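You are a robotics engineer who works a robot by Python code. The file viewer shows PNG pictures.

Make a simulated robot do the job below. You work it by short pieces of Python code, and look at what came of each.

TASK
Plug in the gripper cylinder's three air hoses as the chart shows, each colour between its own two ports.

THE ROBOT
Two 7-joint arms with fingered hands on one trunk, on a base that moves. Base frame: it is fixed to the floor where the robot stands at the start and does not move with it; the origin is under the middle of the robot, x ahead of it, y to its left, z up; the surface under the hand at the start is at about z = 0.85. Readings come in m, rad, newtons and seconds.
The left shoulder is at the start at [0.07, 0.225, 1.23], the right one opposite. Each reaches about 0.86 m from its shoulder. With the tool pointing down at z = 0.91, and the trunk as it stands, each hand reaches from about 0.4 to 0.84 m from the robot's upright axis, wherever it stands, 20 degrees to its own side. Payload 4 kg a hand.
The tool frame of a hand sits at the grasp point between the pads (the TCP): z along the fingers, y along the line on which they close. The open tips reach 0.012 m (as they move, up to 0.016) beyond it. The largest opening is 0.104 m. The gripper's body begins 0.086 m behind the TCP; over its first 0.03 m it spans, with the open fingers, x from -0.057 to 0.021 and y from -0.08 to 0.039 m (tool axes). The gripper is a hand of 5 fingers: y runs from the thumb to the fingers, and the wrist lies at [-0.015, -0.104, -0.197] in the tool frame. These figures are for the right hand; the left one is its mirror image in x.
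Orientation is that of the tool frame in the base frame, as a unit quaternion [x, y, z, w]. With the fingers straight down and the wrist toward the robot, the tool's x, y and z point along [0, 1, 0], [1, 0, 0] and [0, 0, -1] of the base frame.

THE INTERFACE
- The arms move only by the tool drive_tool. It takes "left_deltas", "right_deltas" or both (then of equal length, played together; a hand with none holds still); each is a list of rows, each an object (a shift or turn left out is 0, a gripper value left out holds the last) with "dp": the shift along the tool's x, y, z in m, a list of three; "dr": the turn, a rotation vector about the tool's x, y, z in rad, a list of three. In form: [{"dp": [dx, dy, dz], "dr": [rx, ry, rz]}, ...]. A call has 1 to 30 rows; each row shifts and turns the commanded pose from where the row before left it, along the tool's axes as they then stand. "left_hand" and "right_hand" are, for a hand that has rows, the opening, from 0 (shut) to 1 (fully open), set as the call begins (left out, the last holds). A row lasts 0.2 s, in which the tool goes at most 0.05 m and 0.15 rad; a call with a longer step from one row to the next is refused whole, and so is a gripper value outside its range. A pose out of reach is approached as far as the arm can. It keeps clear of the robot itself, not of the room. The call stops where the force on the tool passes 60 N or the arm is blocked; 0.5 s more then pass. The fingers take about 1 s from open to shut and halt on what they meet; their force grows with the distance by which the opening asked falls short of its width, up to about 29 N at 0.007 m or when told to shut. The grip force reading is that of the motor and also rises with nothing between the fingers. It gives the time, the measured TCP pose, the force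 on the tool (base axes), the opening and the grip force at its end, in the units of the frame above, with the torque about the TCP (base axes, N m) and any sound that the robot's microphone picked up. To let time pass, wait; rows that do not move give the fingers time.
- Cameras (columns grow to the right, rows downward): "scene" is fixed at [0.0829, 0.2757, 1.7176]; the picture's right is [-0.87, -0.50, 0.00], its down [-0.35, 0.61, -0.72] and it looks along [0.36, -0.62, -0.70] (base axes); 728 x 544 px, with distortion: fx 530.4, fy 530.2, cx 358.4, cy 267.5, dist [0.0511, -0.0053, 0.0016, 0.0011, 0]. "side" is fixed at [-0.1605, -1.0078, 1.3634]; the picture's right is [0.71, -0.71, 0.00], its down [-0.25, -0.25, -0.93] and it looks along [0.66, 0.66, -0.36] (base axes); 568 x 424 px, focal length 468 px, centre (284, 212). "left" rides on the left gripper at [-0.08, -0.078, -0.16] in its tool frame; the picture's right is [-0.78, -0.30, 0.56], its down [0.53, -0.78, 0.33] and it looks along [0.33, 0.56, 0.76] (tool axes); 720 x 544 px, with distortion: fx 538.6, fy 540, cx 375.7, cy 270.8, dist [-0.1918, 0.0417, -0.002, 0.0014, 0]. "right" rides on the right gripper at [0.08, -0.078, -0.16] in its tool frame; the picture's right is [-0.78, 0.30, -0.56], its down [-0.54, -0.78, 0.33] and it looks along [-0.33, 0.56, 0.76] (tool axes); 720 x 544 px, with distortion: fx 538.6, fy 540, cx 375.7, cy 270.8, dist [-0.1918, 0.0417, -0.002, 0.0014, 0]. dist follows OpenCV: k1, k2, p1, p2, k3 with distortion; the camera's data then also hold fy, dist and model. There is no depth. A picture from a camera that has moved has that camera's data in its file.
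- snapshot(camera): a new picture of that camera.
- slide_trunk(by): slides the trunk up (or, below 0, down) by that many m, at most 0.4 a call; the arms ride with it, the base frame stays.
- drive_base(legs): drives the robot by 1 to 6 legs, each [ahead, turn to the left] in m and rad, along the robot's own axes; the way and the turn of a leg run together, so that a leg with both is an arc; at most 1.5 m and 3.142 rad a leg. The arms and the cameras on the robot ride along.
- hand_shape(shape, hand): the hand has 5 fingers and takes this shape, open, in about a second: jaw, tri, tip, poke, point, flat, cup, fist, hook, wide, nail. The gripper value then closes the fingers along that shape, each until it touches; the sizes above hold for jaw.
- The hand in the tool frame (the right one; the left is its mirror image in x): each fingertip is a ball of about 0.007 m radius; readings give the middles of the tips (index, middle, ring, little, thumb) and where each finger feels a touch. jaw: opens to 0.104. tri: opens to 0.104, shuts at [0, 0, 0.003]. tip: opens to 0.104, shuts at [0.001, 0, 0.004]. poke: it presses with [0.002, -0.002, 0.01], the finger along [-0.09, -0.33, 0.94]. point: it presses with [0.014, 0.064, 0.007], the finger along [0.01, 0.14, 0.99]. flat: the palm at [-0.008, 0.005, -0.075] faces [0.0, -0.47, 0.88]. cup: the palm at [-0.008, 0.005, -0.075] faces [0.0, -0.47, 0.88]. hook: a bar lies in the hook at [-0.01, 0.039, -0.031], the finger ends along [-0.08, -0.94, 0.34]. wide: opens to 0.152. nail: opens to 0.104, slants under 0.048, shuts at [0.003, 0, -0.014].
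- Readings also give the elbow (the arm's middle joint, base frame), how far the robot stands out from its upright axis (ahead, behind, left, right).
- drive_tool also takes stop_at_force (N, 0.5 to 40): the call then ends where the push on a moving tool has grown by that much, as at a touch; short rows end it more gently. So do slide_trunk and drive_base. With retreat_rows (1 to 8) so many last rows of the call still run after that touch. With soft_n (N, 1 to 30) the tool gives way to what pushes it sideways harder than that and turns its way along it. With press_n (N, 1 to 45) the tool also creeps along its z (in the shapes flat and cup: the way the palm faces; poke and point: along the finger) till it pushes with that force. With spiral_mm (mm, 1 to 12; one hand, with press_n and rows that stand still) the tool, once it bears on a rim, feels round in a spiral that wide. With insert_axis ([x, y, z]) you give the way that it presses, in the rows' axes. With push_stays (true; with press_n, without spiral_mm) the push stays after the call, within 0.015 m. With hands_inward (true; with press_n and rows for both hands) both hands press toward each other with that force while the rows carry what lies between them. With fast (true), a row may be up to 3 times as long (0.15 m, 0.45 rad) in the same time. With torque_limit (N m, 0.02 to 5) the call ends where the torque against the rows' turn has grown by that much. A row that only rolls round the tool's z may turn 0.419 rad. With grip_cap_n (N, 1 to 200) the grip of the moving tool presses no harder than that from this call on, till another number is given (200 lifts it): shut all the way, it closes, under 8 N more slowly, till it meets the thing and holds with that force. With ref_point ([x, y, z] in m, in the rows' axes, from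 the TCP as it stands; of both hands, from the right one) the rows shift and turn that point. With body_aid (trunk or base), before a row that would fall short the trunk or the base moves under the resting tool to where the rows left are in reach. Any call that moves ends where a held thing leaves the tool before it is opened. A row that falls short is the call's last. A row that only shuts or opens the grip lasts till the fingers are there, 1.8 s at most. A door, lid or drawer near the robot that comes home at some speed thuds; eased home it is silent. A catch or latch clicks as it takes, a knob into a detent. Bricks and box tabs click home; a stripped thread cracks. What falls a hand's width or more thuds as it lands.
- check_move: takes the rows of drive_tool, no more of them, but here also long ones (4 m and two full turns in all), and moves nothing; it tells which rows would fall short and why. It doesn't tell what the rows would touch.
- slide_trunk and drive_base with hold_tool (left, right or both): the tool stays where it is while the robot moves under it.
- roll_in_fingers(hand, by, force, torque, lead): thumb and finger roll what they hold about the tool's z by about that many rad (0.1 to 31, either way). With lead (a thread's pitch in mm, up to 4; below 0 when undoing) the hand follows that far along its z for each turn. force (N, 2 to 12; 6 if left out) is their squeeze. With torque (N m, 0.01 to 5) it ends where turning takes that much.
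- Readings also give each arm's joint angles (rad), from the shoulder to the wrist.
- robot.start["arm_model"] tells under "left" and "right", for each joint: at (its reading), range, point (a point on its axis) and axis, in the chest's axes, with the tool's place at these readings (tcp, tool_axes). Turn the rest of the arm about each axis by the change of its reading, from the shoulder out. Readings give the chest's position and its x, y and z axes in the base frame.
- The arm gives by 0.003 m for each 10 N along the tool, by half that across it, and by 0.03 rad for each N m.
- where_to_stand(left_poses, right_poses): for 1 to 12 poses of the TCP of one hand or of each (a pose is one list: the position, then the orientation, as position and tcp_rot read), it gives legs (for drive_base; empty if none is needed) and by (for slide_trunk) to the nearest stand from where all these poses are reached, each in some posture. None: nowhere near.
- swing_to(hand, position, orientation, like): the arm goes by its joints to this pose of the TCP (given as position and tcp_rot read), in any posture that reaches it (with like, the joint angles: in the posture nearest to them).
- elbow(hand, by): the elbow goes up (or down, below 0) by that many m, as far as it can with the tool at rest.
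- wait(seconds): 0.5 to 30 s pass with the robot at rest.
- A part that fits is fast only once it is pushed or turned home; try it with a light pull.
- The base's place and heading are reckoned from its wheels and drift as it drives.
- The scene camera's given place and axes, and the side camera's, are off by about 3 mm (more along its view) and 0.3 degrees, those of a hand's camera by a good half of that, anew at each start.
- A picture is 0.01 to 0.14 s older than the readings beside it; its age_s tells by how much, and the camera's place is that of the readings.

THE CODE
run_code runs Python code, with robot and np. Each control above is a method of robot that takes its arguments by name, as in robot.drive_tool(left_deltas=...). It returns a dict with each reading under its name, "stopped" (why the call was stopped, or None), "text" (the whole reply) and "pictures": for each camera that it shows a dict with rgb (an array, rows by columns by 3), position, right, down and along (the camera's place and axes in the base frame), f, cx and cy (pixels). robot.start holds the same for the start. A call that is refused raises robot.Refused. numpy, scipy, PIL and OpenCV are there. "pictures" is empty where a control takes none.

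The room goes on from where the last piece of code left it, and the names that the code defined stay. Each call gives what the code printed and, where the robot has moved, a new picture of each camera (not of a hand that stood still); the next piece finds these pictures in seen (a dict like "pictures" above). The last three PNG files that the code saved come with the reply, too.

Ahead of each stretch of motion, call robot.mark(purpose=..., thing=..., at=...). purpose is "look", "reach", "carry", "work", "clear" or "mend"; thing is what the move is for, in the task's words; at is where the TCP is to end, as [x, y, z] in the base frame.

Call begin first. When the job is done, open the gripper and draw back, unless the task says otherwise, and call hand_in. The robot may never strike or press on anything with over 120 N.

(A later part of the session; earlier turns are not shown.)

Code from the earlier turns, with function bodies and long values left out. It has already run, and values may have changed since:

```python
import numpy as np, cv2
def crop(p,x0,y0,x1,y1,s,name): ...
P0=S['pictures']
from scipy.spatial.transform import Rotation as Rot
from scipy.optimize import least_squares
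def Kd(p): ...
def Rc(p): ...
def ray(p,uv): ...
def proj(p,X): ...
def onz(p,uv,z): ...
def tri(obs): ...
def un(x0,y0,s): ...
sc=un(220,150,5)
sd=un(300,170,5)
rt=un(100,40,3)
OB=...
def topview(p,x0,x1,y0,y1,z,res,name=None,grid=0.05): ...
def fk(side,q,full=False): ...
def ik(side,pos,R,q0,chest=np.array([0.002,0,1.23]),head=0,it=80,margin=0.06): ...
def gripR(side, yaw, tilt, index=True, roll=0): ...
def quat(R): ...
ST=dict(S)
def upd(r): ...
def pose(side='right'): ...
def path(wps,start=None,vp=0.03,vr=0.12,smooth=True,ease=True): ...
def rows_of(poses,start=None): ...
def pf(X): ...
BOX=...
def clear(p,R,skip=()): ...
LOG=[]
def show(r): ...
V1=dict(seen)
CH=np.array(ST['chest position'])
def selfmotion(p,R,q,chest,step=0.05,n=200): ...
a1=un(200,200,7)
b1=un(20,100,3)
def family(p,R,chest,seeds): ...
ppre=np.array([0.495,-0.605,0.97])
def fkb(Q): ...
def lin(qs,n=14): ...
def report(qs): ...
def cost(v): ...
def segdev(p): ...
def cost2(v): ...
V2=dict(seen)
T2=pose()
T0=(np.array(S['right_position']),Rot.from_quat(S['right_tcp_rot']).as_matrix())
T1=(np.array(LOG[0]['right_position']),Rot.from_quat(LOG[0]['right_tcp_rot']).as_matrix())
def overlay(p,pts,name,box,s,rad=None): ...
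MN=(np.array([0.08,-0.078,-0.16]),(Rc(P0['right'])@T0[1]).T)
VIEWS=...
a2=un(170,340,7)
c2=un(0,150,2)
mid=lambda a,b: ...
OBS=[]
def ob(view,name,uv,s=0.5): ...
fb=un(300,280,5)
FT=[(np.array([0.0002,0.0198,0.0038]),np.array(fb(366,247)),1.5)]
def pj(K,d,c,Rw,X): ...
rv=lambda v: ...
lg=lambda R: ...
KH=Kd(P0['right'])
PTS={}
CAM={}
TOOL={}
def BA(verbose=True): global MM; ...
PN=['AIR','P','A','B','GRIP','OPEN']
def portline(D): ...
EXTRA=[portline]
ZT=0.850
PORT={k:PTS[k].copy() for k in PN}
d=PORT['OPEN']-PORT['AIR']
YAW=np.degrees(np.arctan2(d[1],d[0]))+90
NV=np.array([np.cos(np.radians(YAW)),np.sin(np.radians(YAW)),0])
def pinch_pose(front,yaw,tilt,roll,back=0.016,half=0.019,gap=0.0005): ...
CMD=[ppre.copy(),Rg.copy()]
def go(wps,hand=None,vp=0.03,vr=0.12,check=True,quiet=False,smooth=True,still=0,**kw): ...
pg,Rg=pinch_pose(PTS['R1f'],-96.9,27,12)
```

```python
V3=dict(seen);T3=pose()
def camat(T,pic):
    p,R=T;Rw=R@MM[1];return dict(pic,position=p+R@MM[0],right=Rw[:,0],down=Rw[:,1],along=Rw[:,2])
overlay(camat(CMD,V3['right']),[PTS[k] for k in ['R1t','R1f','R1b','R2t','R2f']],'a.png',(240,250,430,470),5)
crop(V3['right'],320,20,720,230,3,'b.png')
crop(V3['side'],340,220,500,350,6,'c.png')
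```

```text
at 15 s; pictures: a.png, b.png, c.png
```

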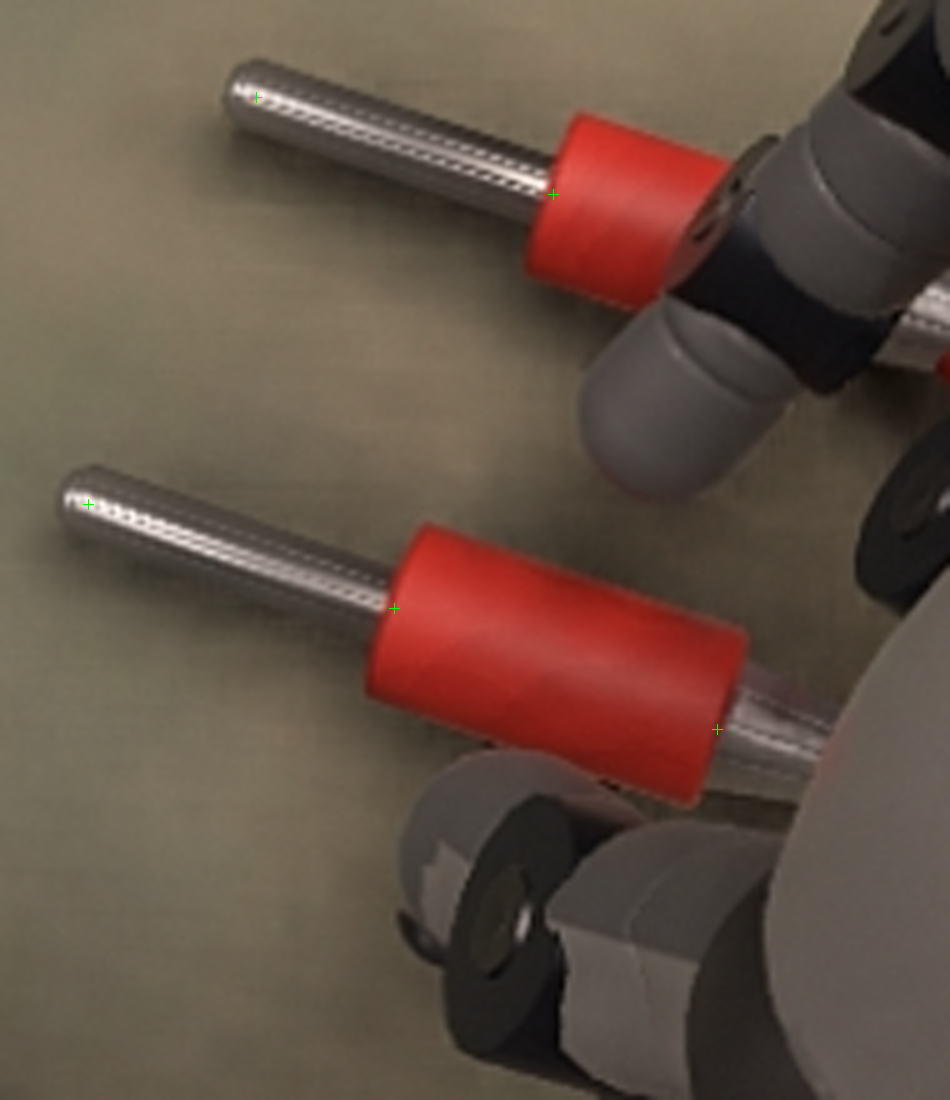

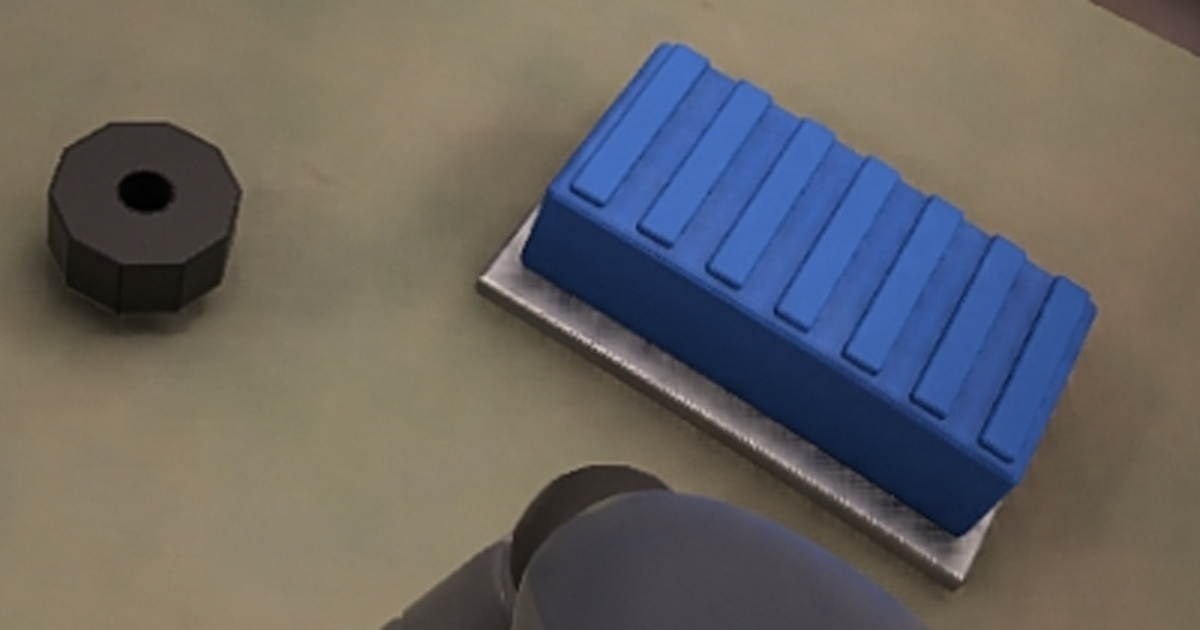

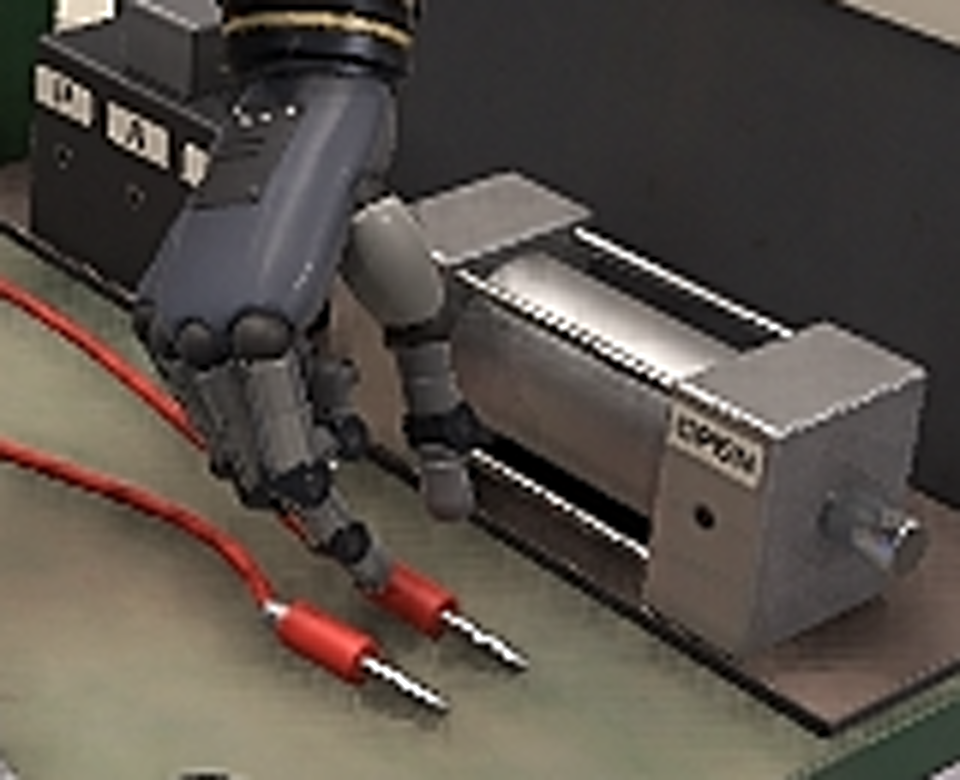

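```python
a3=un(240,250,5);b3=un(320,20,3)
VIEWS['h3']=(V3['right'],T3)
ob('h3','R1t',a3(93,502));ob('h3','R2t',a3(259,95));ob('h3','R1f',a3(*mid((428,522),(366,692))));ob('h3','R1b',a3(*mid((750,632),(694,806))));ob('h3','R2f',a3(*mid((585,111),(526,269))));ob('h3','nut2',b3(146,191))
r=go([(pg+[0,0,-0.0012],Rg)],vp=0.005,stop_at_force=3.0)
```

```text
stopped stopped in row 6 (right hand): the force on the tool changed by as much as was asked; the commanded pose now lies on the row's line, as far along as the tool got t 17.3
  right_position [0.5323, -0.6421, 0.866]
  right_tcp_rot [-0.623, 0.74, -0.23, -0.107]
  right_contact_force [0.4, -0.1, 0.4]
  right_torque [-0.03, 0.02, 0.04]
  right_opening 0.0233
  right_gripper_force 0.0
  right_joint angles [1.457, 0.653, -2.072, 0.284, -1.541, 1.686, -0.052]
  right_elbow [0.3387, -0.4105, 1.1178]
  chest position [0.0003, -0.0011, 1.1568]
  tips [0.0002, 0.0172, 0.0042] [0.0006, -0.0189, 0.003]
  > right_touch: [[-0.0045, 0.0191, 0.0108], -, -, -, -]
  > right joints allow a turn about the tool's z of: [0.0, -3.316]
  > stopped in row 6 (right hand): the force on the tool changed by as much as was asked; the commanded pose now lies on the row's line, as far along as the tool got
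  cmd [ 0.5323 -0.6421  0.866 ] read-cmd mm [0. 0. 0.] rot [-0.7  1.  -0.7]
at 17 s; pictures: scene, right, side
```

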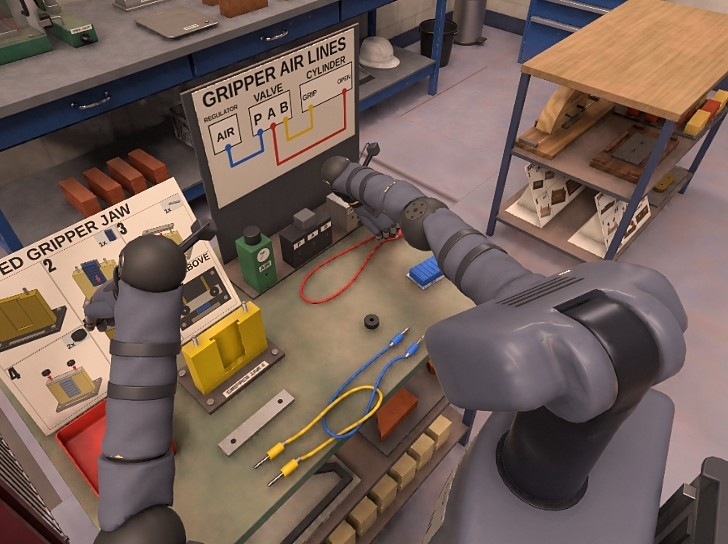

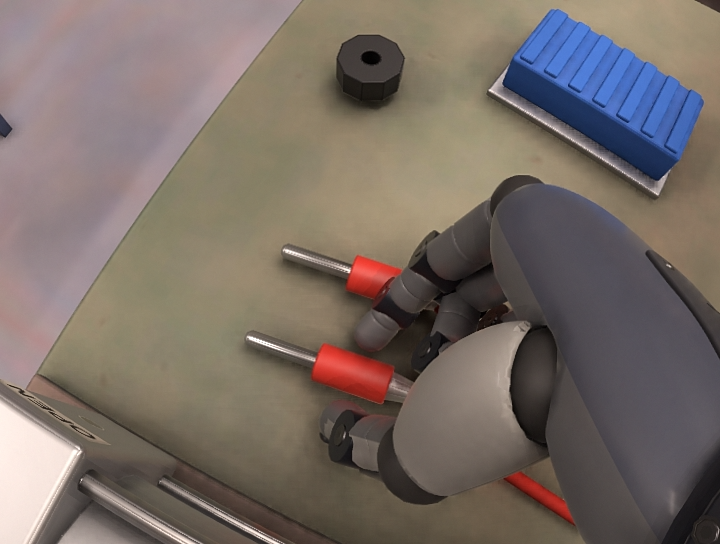

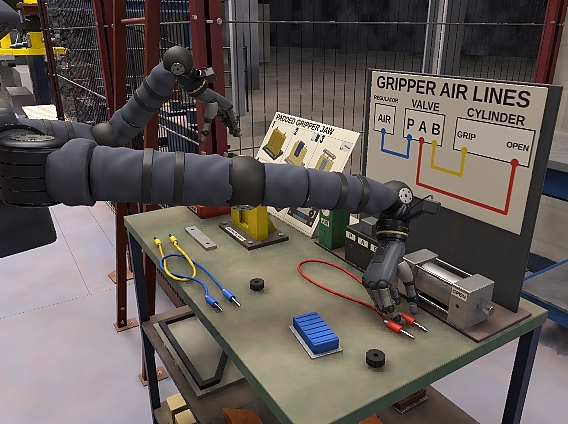

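```python
V4=dict(seen)
Rg2=gripR('right',-96.9,27,True,10.5)
ptip=CMD[0]+CMD[1]@np.array([0,0.0172,0.0042])
p2=ptip-Rg2@np.array([0,0.0172,0.0042])+[0,0,-0.0008]
print(robot.check_move(right_deltas=rows_of(path([(p2,Rg2)],start=CMD),CMD))['text'])
try: r=go([(p2,Rg2)],hand=0.0,still=4)
except RuntimeError: r=go([(CMD[0]+[0,0,-0.0008],CMD[1])],hand=0.0,still=4,check=False)
```

```text
every row is in reach
right fingertips at the last pose, as now bent (base frame): [[0.516, -0.642, 0.858], [0.533, -0.613, 0.903], [0.538, -0.596, 0.904], [0.541, -0.582, 0.905], [0.552, -0.646, 0.866]]
stopped None t 19.0
  right_position [0.5317, -0.6429, 0.8691]
  right_tcp_rot [-0.623, 0.74, -0.227, -0.112]
  right_contact_force [-0.5, 0.0, 6.4]
  right_torque [-0.02, -0.05, -0.01]
  right_opening 0.0063
  right_gripper_force 29.7
  right_joint angles [1.389, 0.536, -2.072, 0.017, -1.522, 1.703, -0.195]
  right_elbow [0.3555, -0.3785, 1.0943]
  chest position [-0.0017, 0.0003, 1.1562]
  tips [0.0013, 0.0045, 0.0025] [0.0015, -0.0079, 0.0011]
  > right_mean force: [-0.36, 0.18, 2.69]
  > right_touch: [[-0.0028, 0.005, 0.0087], -, -, -, [-0.0022, -0.0068, 0.0073]]
  > right joints allow a turn about the tool's z of: [0.0, 0.0]
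  cmd [ 0.5325 -0.6421  0.8648] read-cmd mm [-0.8 -0.8  4.3] rot [ -5.7 -13.9  -3.6]
at 19 s; pictures: scene, right, side
```

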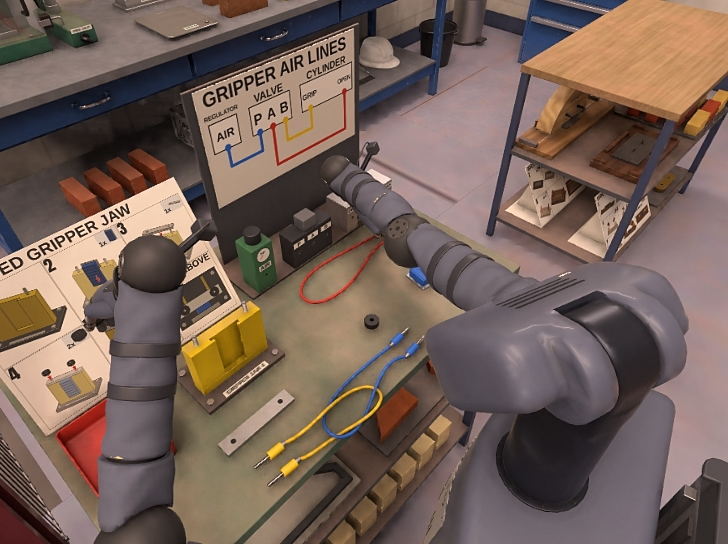

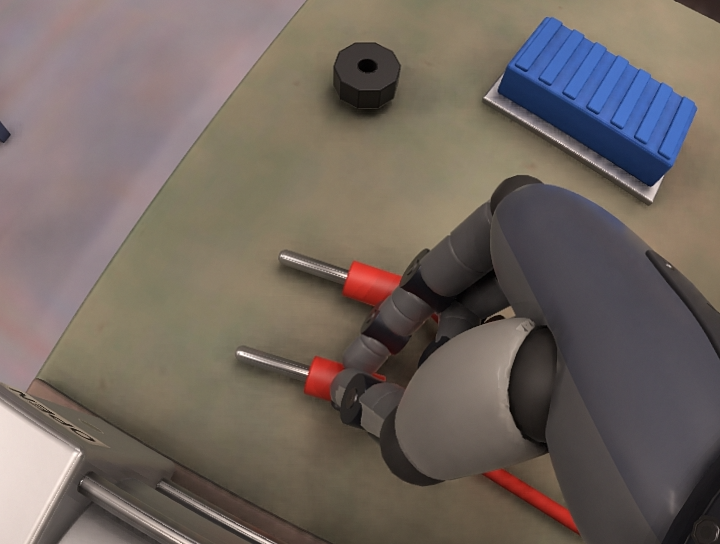

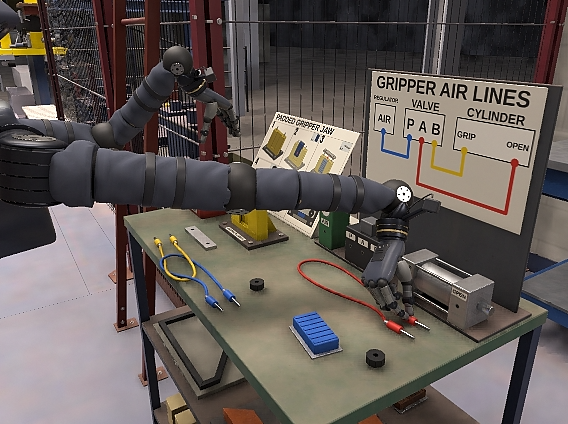

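```python
V5=dict(seen)
crop(V5['right'],220,230,480,500,4,'a.png')
im=np.clip((V2['right']['rgb']/255.)**0.55*255,0,255).astype('u1')
crop({'rgb':im},400,0,720,260,4,'b.png')
im=np.clip((V2['scene']['rgb']/255.)**0.7*255,0,255).astype('u1')
crop({'rgb':im},340,340,560,544,5,'c.png')
for uv in [(600,10),(660,50),(715,90),(650,165),(700,150)]: print(uv,[onz(CAM['h2'],uv,z).round(2) for z in (0,0.25)])
```

```text
(600, 10) [array([-1.05, -0.08,  0.  ]), array([-0.71, -0.19,  0.25])]
(660, 50) [array([-0.96,  0.15,  0.  ]), array([-0.64, -0.02,  0.25])]
(715, 90) [array([-0.87,  0.35,  0.  ]), array([-0.57,  0.15,  0.25])]
(650, 165) [array([-0.46,  0.1 ,  0.  ]), array([-0.25, -0.06,  0.25])]
(700, 150) [array([-0.58,  0.27,  0.  ]), array([-0.34,  0.08,  0.25])]
at 19 s; pictures: a.png, b.png, c.png
```

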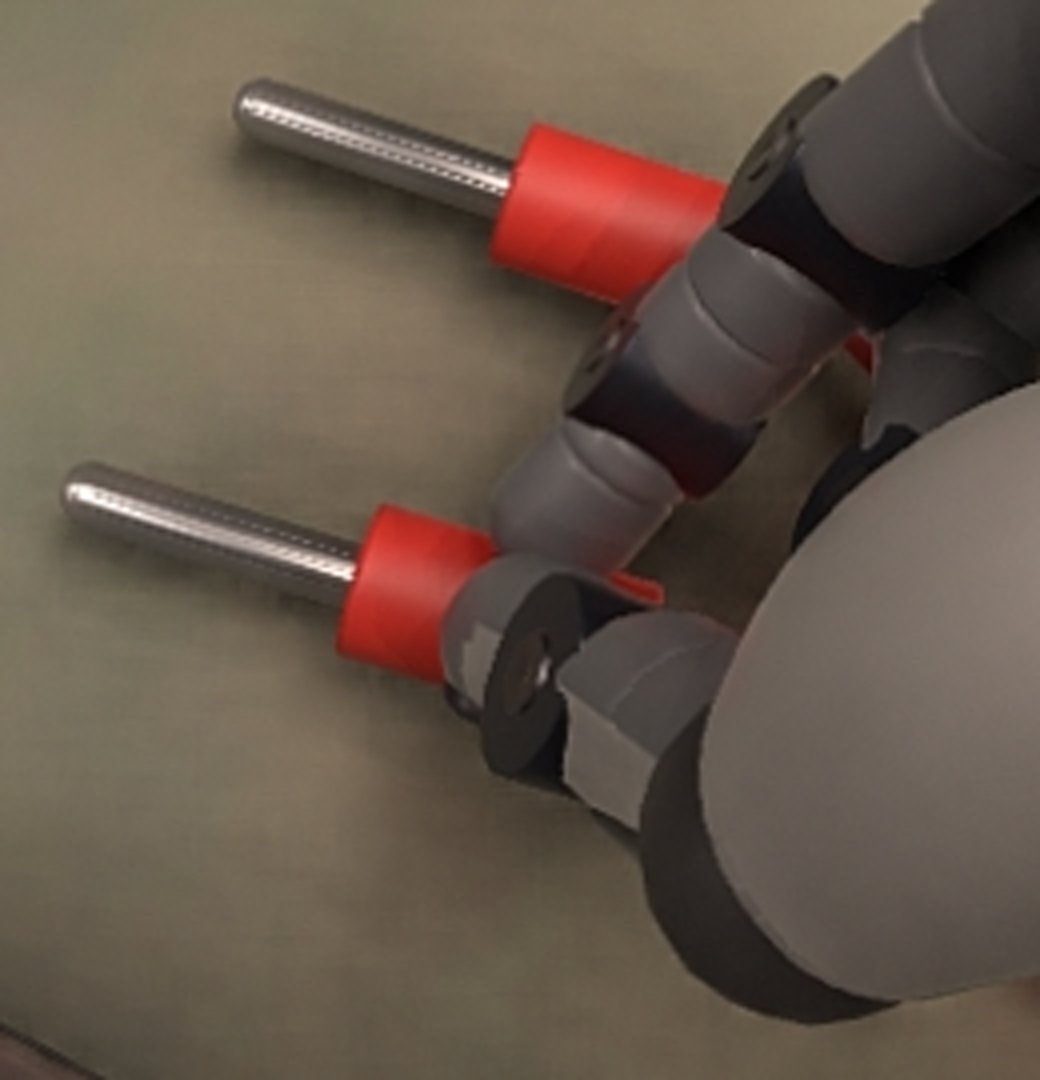

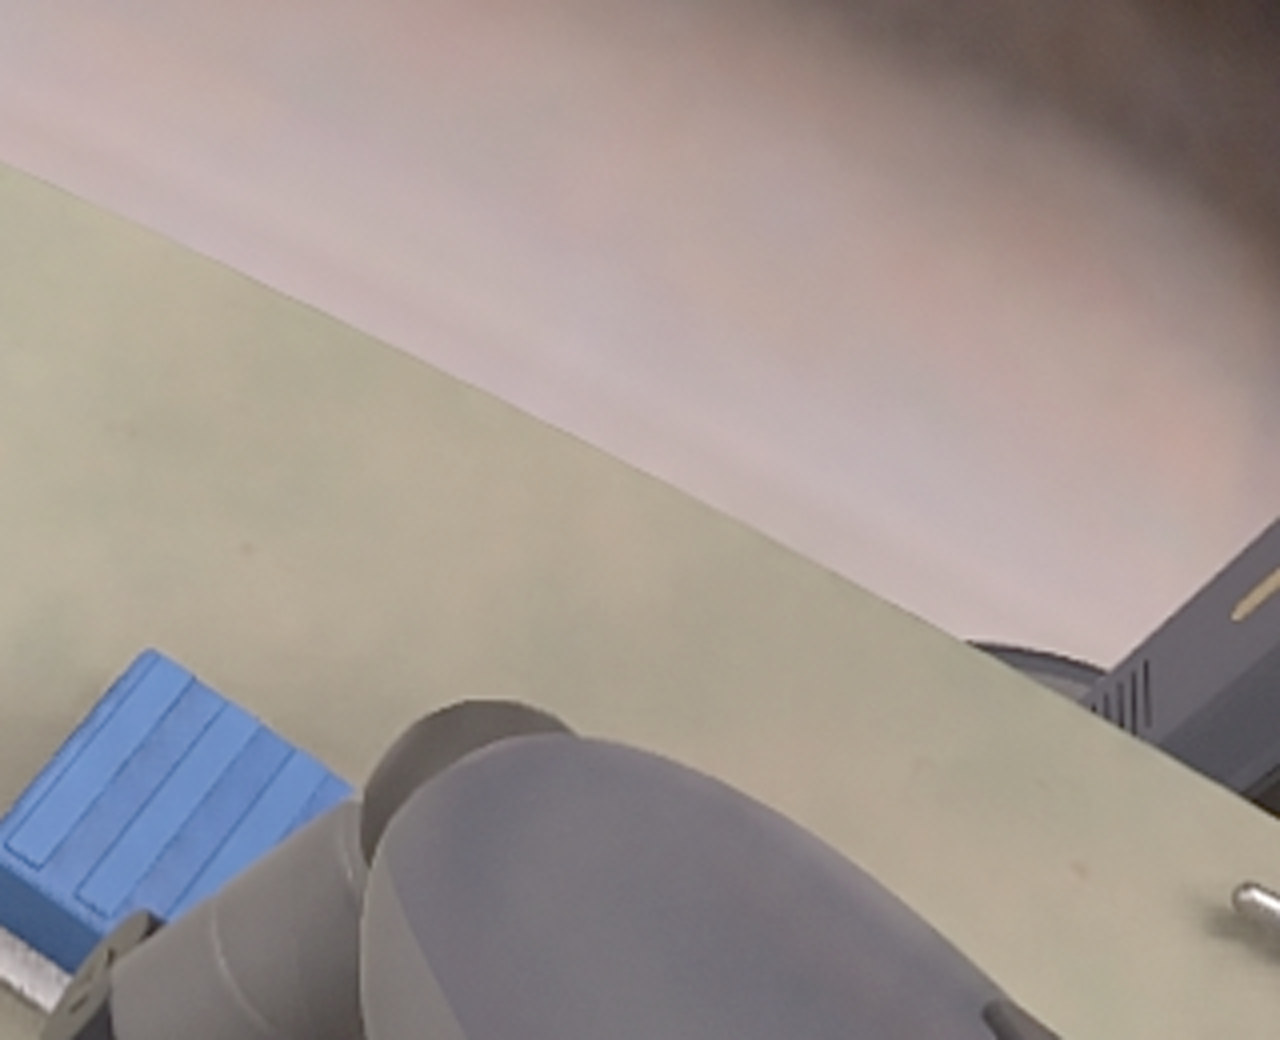

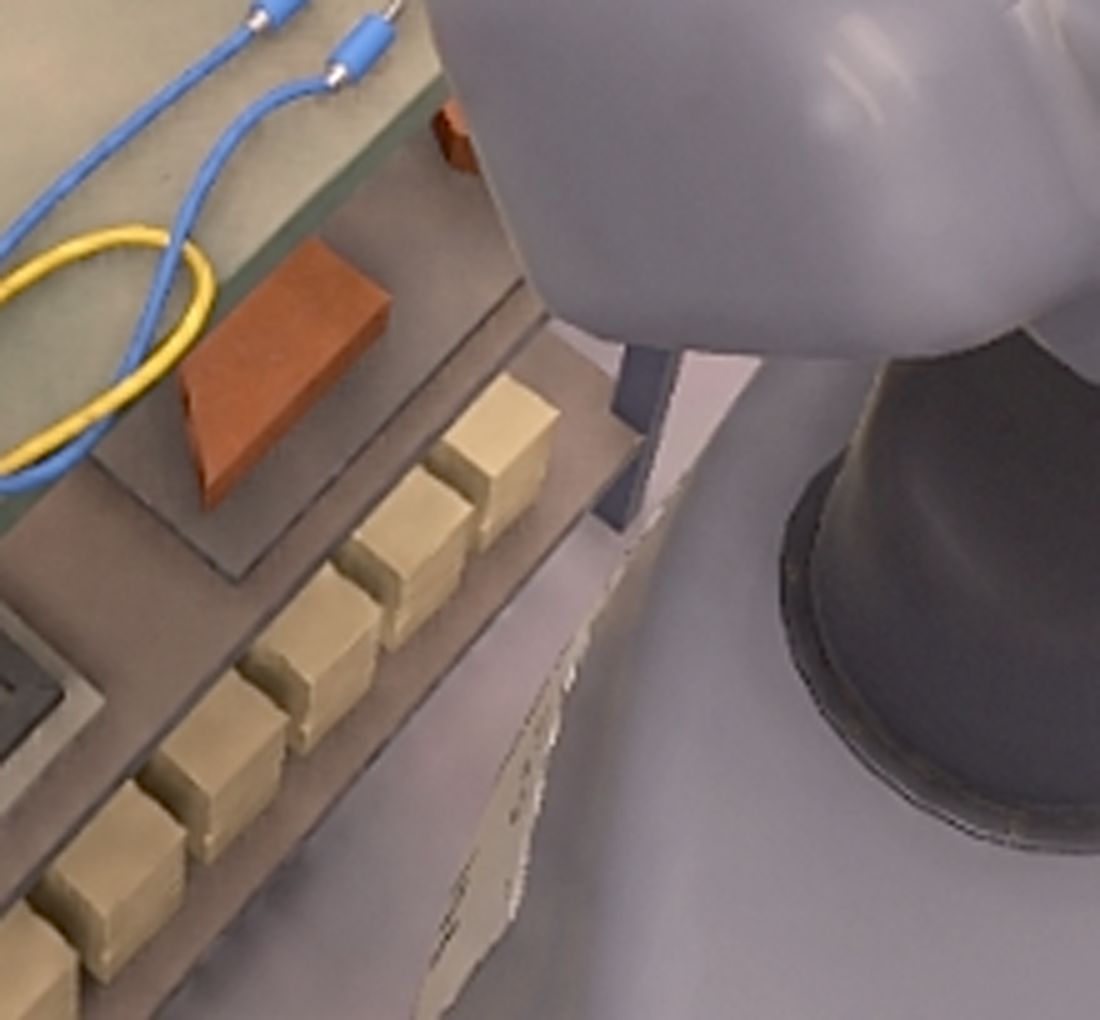

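```python
robot.mark(purpose='mend',thing='red air hose',at=[0.505,-0.625,0.94])
Rn=gripR('right',-96.5,22,True,10)
r=go([(CMD[0]+[-0.001,0,0.02],Rg),([0.505,-0.625,0.94],Rn)],hand=0.2,vp=0.02)
r=upd(robot.hand_shape(shape='nail',hand='right'));show(r)
r=go([(CMD[0]+[0,0,-0.005],Rn)],hand=0.25,still=4)
print(r['right_fingertips'])
```

```text
stopped None t 20.8
  right_position [0.5039, -0.6263, 0.9404]
  right_tcp_rot [-0.637, 0.742, -0.193, -0.082]
  right_contact_force [-0.4, -0.2, -0.4]
  right_torque [0.0, 0.02, -0.01]
  right_opening 0.0202
  right_gripper_force 0.0
  right_joint angles [1.745, 0.904, -2.087, 0.787, -1.569, 1.85, 0.08]
  right_elbow [0.2837, -0.4736, 1.183]
  chest position [0.0005, -0.0021, 1.1573]
  tips [-0.0004, 0.0173, 0.0042] [-0.0001, -0.0181, 0.0039]
  > right joints allow a turn about the tool's z of: [2.793, -3.142]
  cmd [ 0.505 -0.625  0.94 ] read-cmd mm [-1.1 -1.3  0.4] rot [ 0.  -8.4 -2.8]
stopped None t 21.7
  right_position [0.5036, -0.6258, 0.9402]
  right_tcp_rot [-0.637, 0.742, -0.193, -0.082]
  right_contact_force [-0.1, -0.5, 0.2]
  right_torque [-0.01, 0.03, -0.01]
  right_opening 0.0992
  right_gripper_force 0.0
  right_joint angles [1.747, 0.906, -2.087, 0.792, -1.569, 1.85, 0.084]
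  right_elbow [0.2837, -0.4736, 1.183]
  chest position [0.0004, -0.0021, 1.1573]
  tips [-0.0001, 0.058, 0.0022] [0.0007, -0.059, 0.0017]
stopped None t 23.2
  right_position [0.5048, -0.6248, 0.9351]
  right_tcp_rot [-0.637, 0.742, -0.193, -0.082]
  right_contact_force [0.3, 0.0, 0.1]
  right_torque [-0.01, 0.04, -0.01]
  right_opening 0.0311
  right_gripper_force 5.5
  right_joint angles [1.733, 0.904, -2.086, 0.785, -1.567, 1.84, 0.084]
  right_elbow [0.2883, -0.4724, 1.1841]
  chest position [0.0004, -0.0021, 1.1573]
  tips [0.0018, 0.0214, -0.0142] [0.0024, -0.0238, -0.0147]
  > right_mean force: [0.2, -0.07, -0.23]
  > right joints allow a turn about the tool's z of: [2.793, -3.142]
  cmd [ 0.505 -0.625  0.935] read-cmd mm [-0.2  0.2  0.1] rot [ 0.  -8.4 -2.8]
[[0.0018, 0.0214, -0.0142], [-0.0097, -0.0038, -0.0468], [-0.0251, -0.0069, -0.056], [-0.0351, -0.0096, -0.0624], [0.0024, -0.0238, -0.0147]]
at 23 s; pictures: scene, right, side
```

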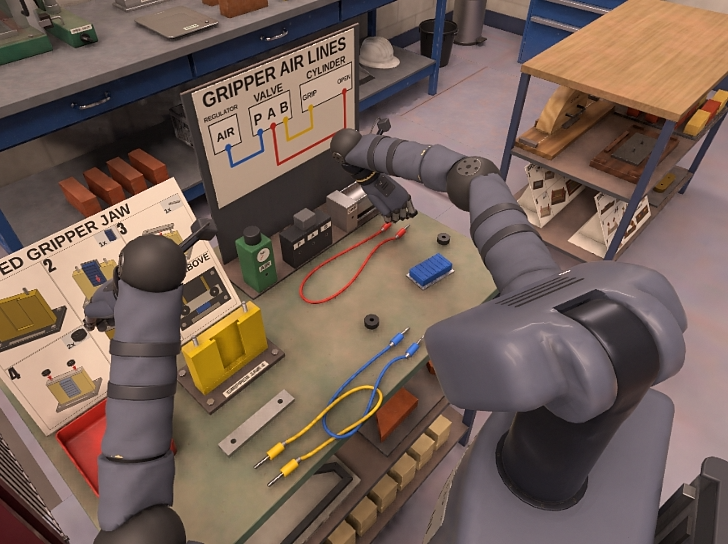

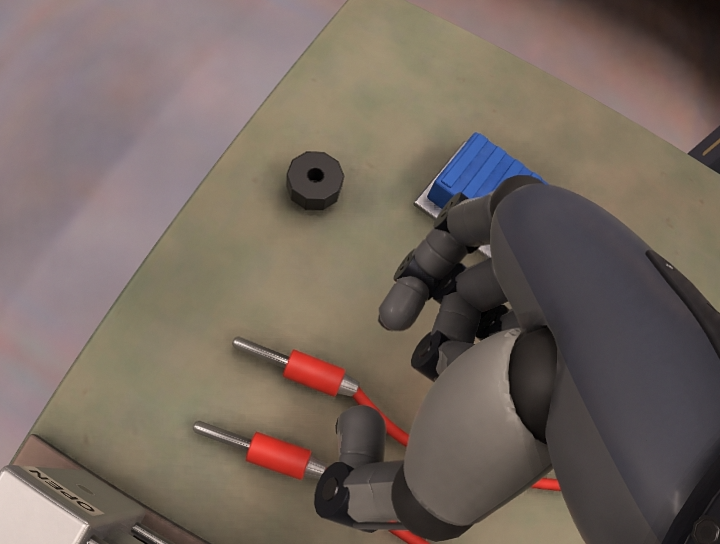

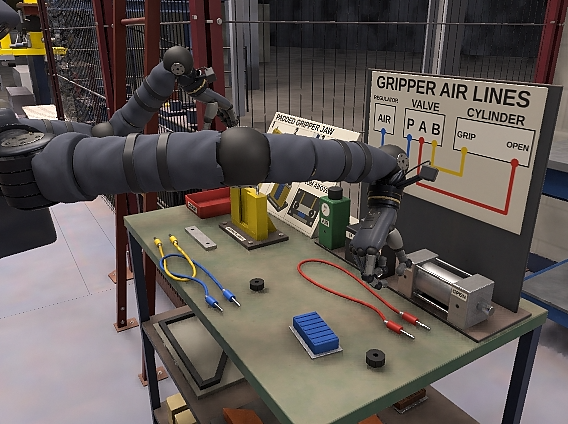

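```python
V6=dict(seen);T6=pose();CMD[1]=T6[1].copy()
p,R=T6
c=camat(T6,V6['right'])
im=np.clip((c['rgb']/255.)**0.7*255,0,255).astype('u1')
overlay(dict(c,rgb=im),[p+R@np.array(ST['right_fingertips'][i]) for i in (0,4)],'a.png',(290,180,540,544),4,0.0075)
im=np.clip((V6['side']['rgb']/255.)**0.7*255,0,255).astype('u1')
crop({'rgb':im},335,190,435,305,10,'b.png')
crop(V6['right'],180,320,380,500,6,'c.png')
```

```text
at 23 s; pictures: a.png, b.png, c.png
```

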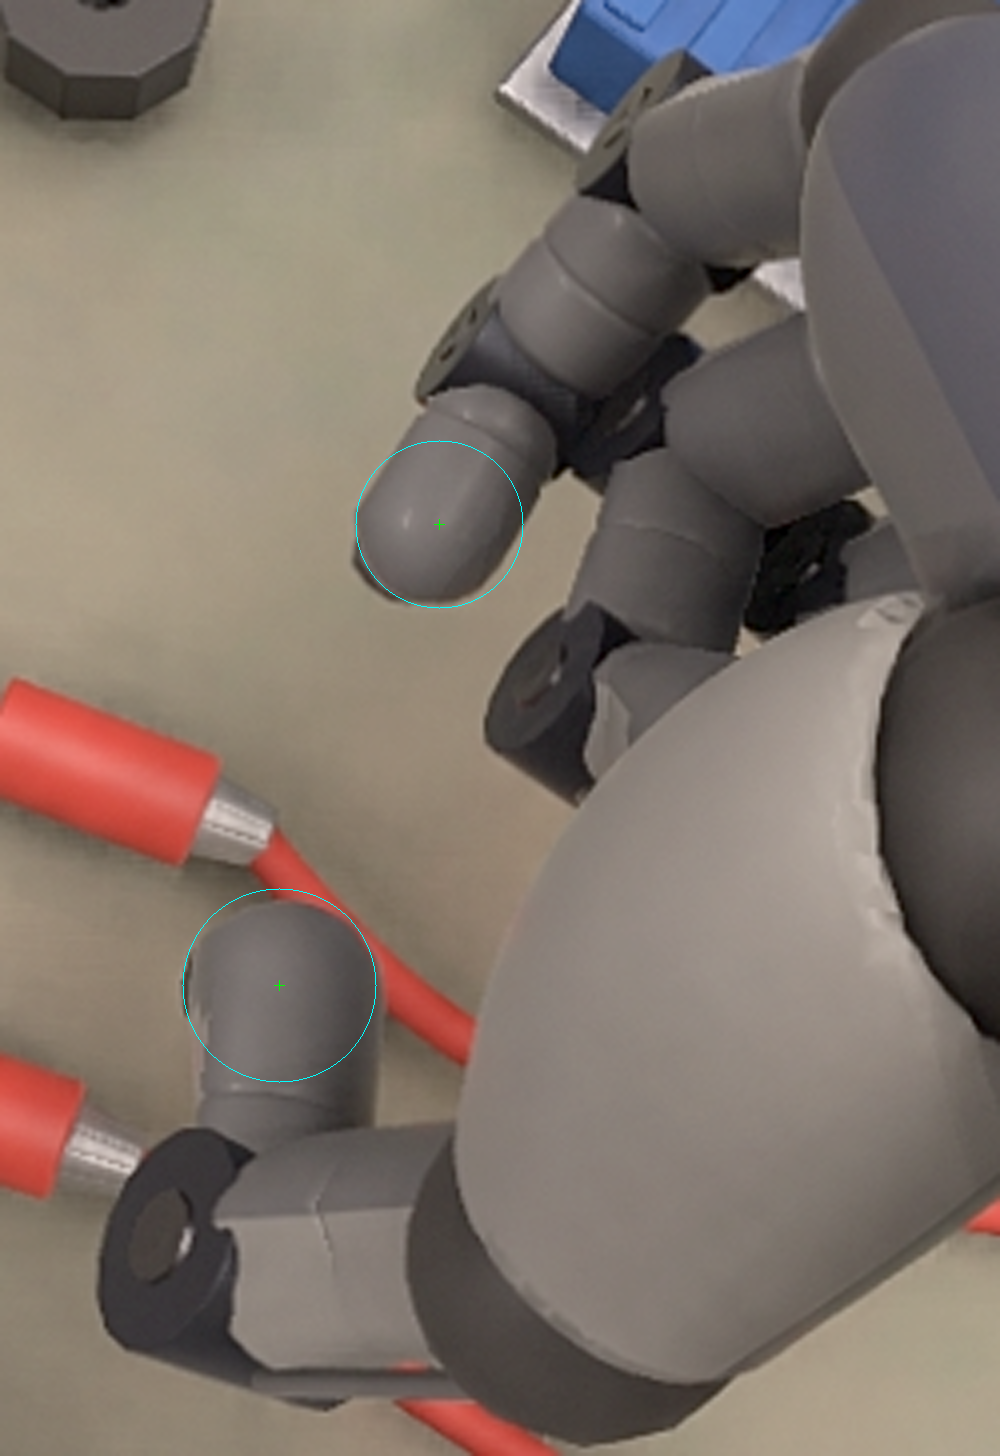

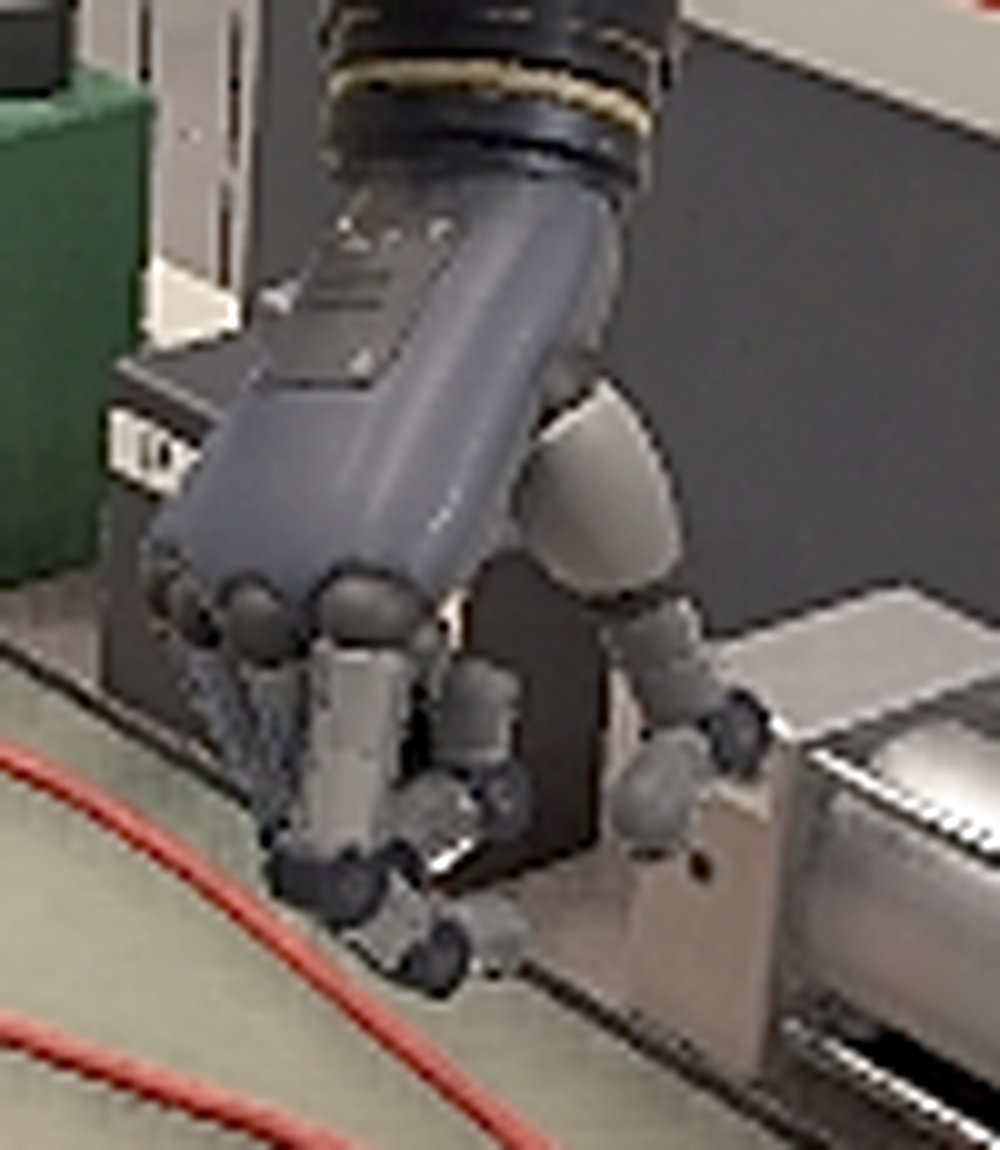

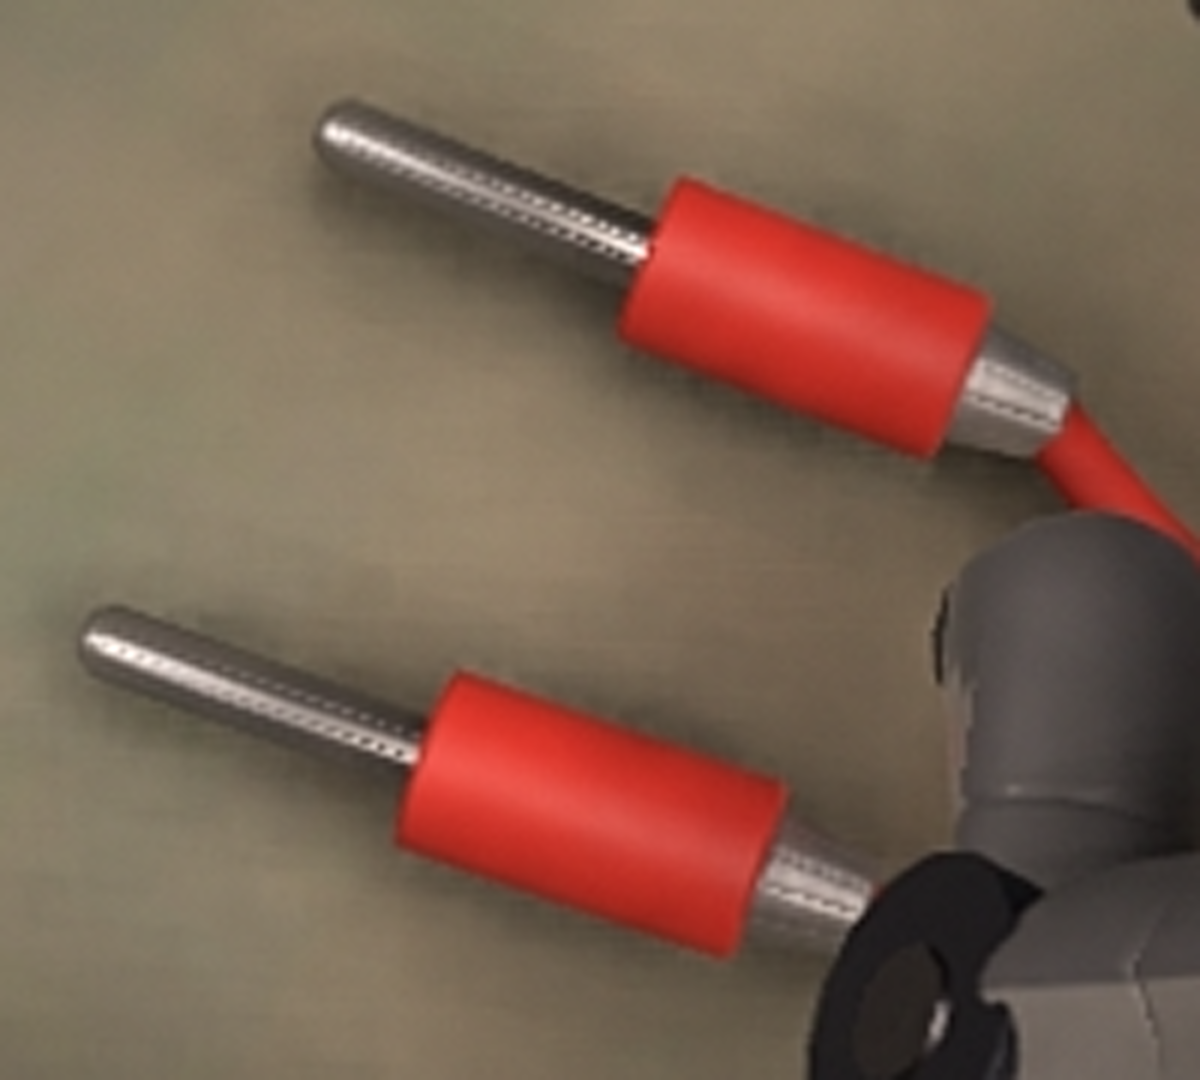

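```python
VIEWS['h6']=(V6['right'],T6)
c6=un(180,320,6);a6=un(290,180,4);s6=un(335,190,10)
ob('h6','R2t',c6(350,135));ob('h6','R2f',c6(*mid((684,174),(618,335))));ob('h6','R2b',c6(*mid((994,297),(929,461))))
BA()
for k in ['R1t','R1f','R1b','R2t','R2f','R2b']+PN: print(k,PTS[k])
R1={k:onz(CAM['h6'],uv,0.8575) for k,uv in {'t':c6(115,644),'f':c6(*mid((461,668),(394,838))),'b':c6(*mid((790,787),(730,958)))}.items()};print(R1)
p,R=TOOL['h6']
for k,(u,v) in {'iDIP':((455,335),(445,955)),'tIP':((163,1235),(745,730)),'iPIP':((628,125),(355,885)),'itip':((440,524),(497,932)),'ttip':((285,995),(650,812))}.items():
    X,e=tri([(CAM['h6'],a6(*u)),(CAM['side'],s6(*v))]);print(k,R.T@(X-p),e)
p,R=TOOL['h3'];s3=un(340,220,6);h3=lambda u,v:(u,v)
for k,(u,v) in {'tip shape iDIP':(a3(715,210),(349,545)),'tIP':(a3(497,922),(448,432)),'itip':(a3(662,415),(372,572)),'ttip':(a3(500,850),(448,495))}.items():
    X,e=tri([(CAM['h3'],u),(CAM['side'],s3(*v))]);print(k,R.T@(X-p),e)
```

```text
scene d [0.3 1.3 1. ] [-0.5 -1.8  0.2] res {}
side d [ 1.6  0.3 -2.5] [-3.8  3.7  1.6] res {}
h0 d [ 0.9 -0.7 -0.3] [ 0.6  1.  -0.5] res {}
h1 d [-0.3 -0.2 -0.1] [-1.3 -1.7  0.1] res {'pl1': [0.1, 1.1]}
h2 d [ 0.4 -1.2  0.3] [-0.   0.7 -0.7] res {}
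h3 d [ 0.2 -0.   0.1] [0.8 0.4 1.3] res {}
h6 d [ 0.3 -0.4  0.3] [ 0.1  0.  -0.4] res {}
cost 19.821225075461726 M [-0.3  0.6 -1.   1.9 -2.3  0.6] E [-2.6  0.7  2.5 -1.9  2.5 -0.3]
R1t [ 0.5281 -0.687   0.8572]
R1f [ 0.5312 -0.6603  0.8593]
R1b [ 0.5345 -0.6327  0.8591]
R2t [ 0.4906 -0.6826  0.8587]
R2f [ 0.4935 -0.6556  0.8596]
R2b [ 0.4963 -0.6281  0.8579]
AIR [ 0.6653 -0.3301  0.9011]
P [ 0.6428 -0.4252  0.901 ]
A [ 0.6333 -0.4661  0.9011]
B [ 0.6236 -0.5068  0.9011]
GRIP [ 0.6031 -0.5932  0.901 ]
OPEN [ 0.5739 -0.7174  0.901 ]
{'t': array([ 0.5356, -0.6885,  0.8575]), 'f': array([ 0.5371, -0.662 ,  0.8575]), 'b': array([ 0.5393, -0.6339,  0.8575])}
iDIP [ 0.0082  0.037  -0.0184] [array([ 1.3, -0.3]), array([0.3, 0.1])]
tIP [ 0.0077 -0.0468 -0.0207] [array([ 0.7, -0.2]), array([0.1, 0. ])]
iPIP [ 0.0093  0.0509 -0.0391] [array([ 1.5, -0.3]), array([0.3, 0.2])]
itip [ 0.0025  0.0207 -0.0145] [array([-1.6,  0.3]), array([-0.3, -0.1])]
ttip [ 0.0014 -0.0243 -0.015 ] [array([ 1.2, -0.2]), array([0.2, 0.1])]
tip shape iDIP [ 0.0076  0.0281 -0.0093] [array([ 2.1, -0.5]), array([0.4, 0.1])]
tIP [ 0.0064 -0.028  -0.0161] [array([ 8.5, -2.1]), array([1.5, 0.3])]
itip [-0.0004  0.0191  0.0055] [array([ 0.2, -0.1]), array([0., 0.])]
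ttip [ 0.0017 -0.0192  0.0008] [array([ 1.8, -0.4]), array([0.3, 0.1])]
at 23 s; pictures: none, as the robot has not moved
```

```python
HS=[([0,-.02,.004],.0075),([0,.02,.004],.0075),([0,-.028,-.016],.009),([.003,-.04,-.055],.014),([.003,-.04,-.085],.02),([.003,.029,-.01],.009),([.004,.04,-.033],.01),([.012,.02,-.08],.012),([-.015,.03,-.035],.011),([-.033,.028,-.04],.011),([-.048,.022,-.052],.01),([-.015,-.055,-.125],.034),([-.045,-.01,-.09],.013),([.08,-.078,-.16],.028),([-.015,-.071,-.153],.042),([-.015,-.104,-.197],.052)]
for tilt in [25,30,35]:
  for roll in [-1.5,0,2]:
    p,R=pinch_pose(PTS['R2f'],-96.1,tilt,roll,gap=0.0003)
    c=robot.check_move(right_deltas=rows_of(path([(p+[0,0,0.03],R),(p,R)],start=CMD),CMD))['text']
    print(tilt,roll,p,clear(p,R,('table',))[0],c.split('\n')[0][:200])
    print('    ',ik('right',p,R,ST['right_joint angles'],chest=CH)[0].round(2))
tips=np.array([[r['right_fingertips'][0],r['right_fingertips'][4]] for r in LOG if r['right_shape']=='tip' and r['right_opening']>0.015]);print(tips)
```

```text
25 -1.5 [ 0.4954 -0.6382  0.8611] ('cyl', (0.018, 14)) right hand would fall short: row 4 (row 4: the arm is stretched; short by 0.014 m and 0.0 rad; the last pose is in reach with the trunk moved by -0.05 m; with body_aid the robot looks for a place from
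     [ 1.36  0.61 -1.8   0.17 -1.85  1.86 -0.23]
25 0 [ 0.4954 -0.6382  0.8607] ('cyl', (0.021, 14)) every row is in reach
     [ 1.36  0.59 -1.78  0.13 -1.85  1.84 -0.25]
25 2 [ 0.4952 -0.6382  0.8613] ('cyl', (0.026, 14)) every row is in reach
     [ 1.4   0.7  -1.83  0.34 -1.78  1.84 -0.12]
30 -1.5 [ 0.4955 -0.6379  0.861 ] ('cyl', (0.013, 14)) every row is in reach
     [ 1.34  0.57 -1.81  0.12 -1.89  1.84 -0.2 ]
30 0 [ 0.4954 -0.6379  0.8605] ('cyl', (0.016, 14)) every row is in reach
     [ 1.37  0.64 -1.84  0.27 -1.84  1.85 -0.11]
30 2 [ 0.4953 -0.6379  0.8612] ('cyl', (0.021, 14)) every row is in reach
     [ 1.4   0.72 -1.87  0.44 -1.8   1.84 -0.01]
35 -1.5 [ 0.4955 -0.6376  0.8608] ('sol', (0.011, 15)) every row is in reach
     [ 1.34  0.59 -1.86  0.22 -1.9   1.85 -0.08]
35 0 [ 0.4954 -0.6376  0.8603] ('sol', (0.014, 15)) every row is in reach
     [ 1.37  0.66 -1.88  0.37 -1.86  1.85  0.01]
35 2 [ 0.4953 -0.6376  0.861 ] ('sol', (0.018, 15)) every row is in reach
     [ 1.4   0.72 -1.9   0.49 -1.83  1.84  0.08]
[[[ 0.0002  0.0198  0.0038]
  [-0.0001 -0.0213  0.0033]]

 [[-0.0007  0.0197  0.004 ]
  [ 0.0006 -0.0189  0.003 ]]

 [[ 0.0002  0.0172  0.0042]
  [ 0.0006 -0.0189  0.003 ]]

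 [[-0.0004  0.0173  0.0042]
  [-0.0001 -0.0181  0.0039]]]
at 23 s; pictures: scene, side
```

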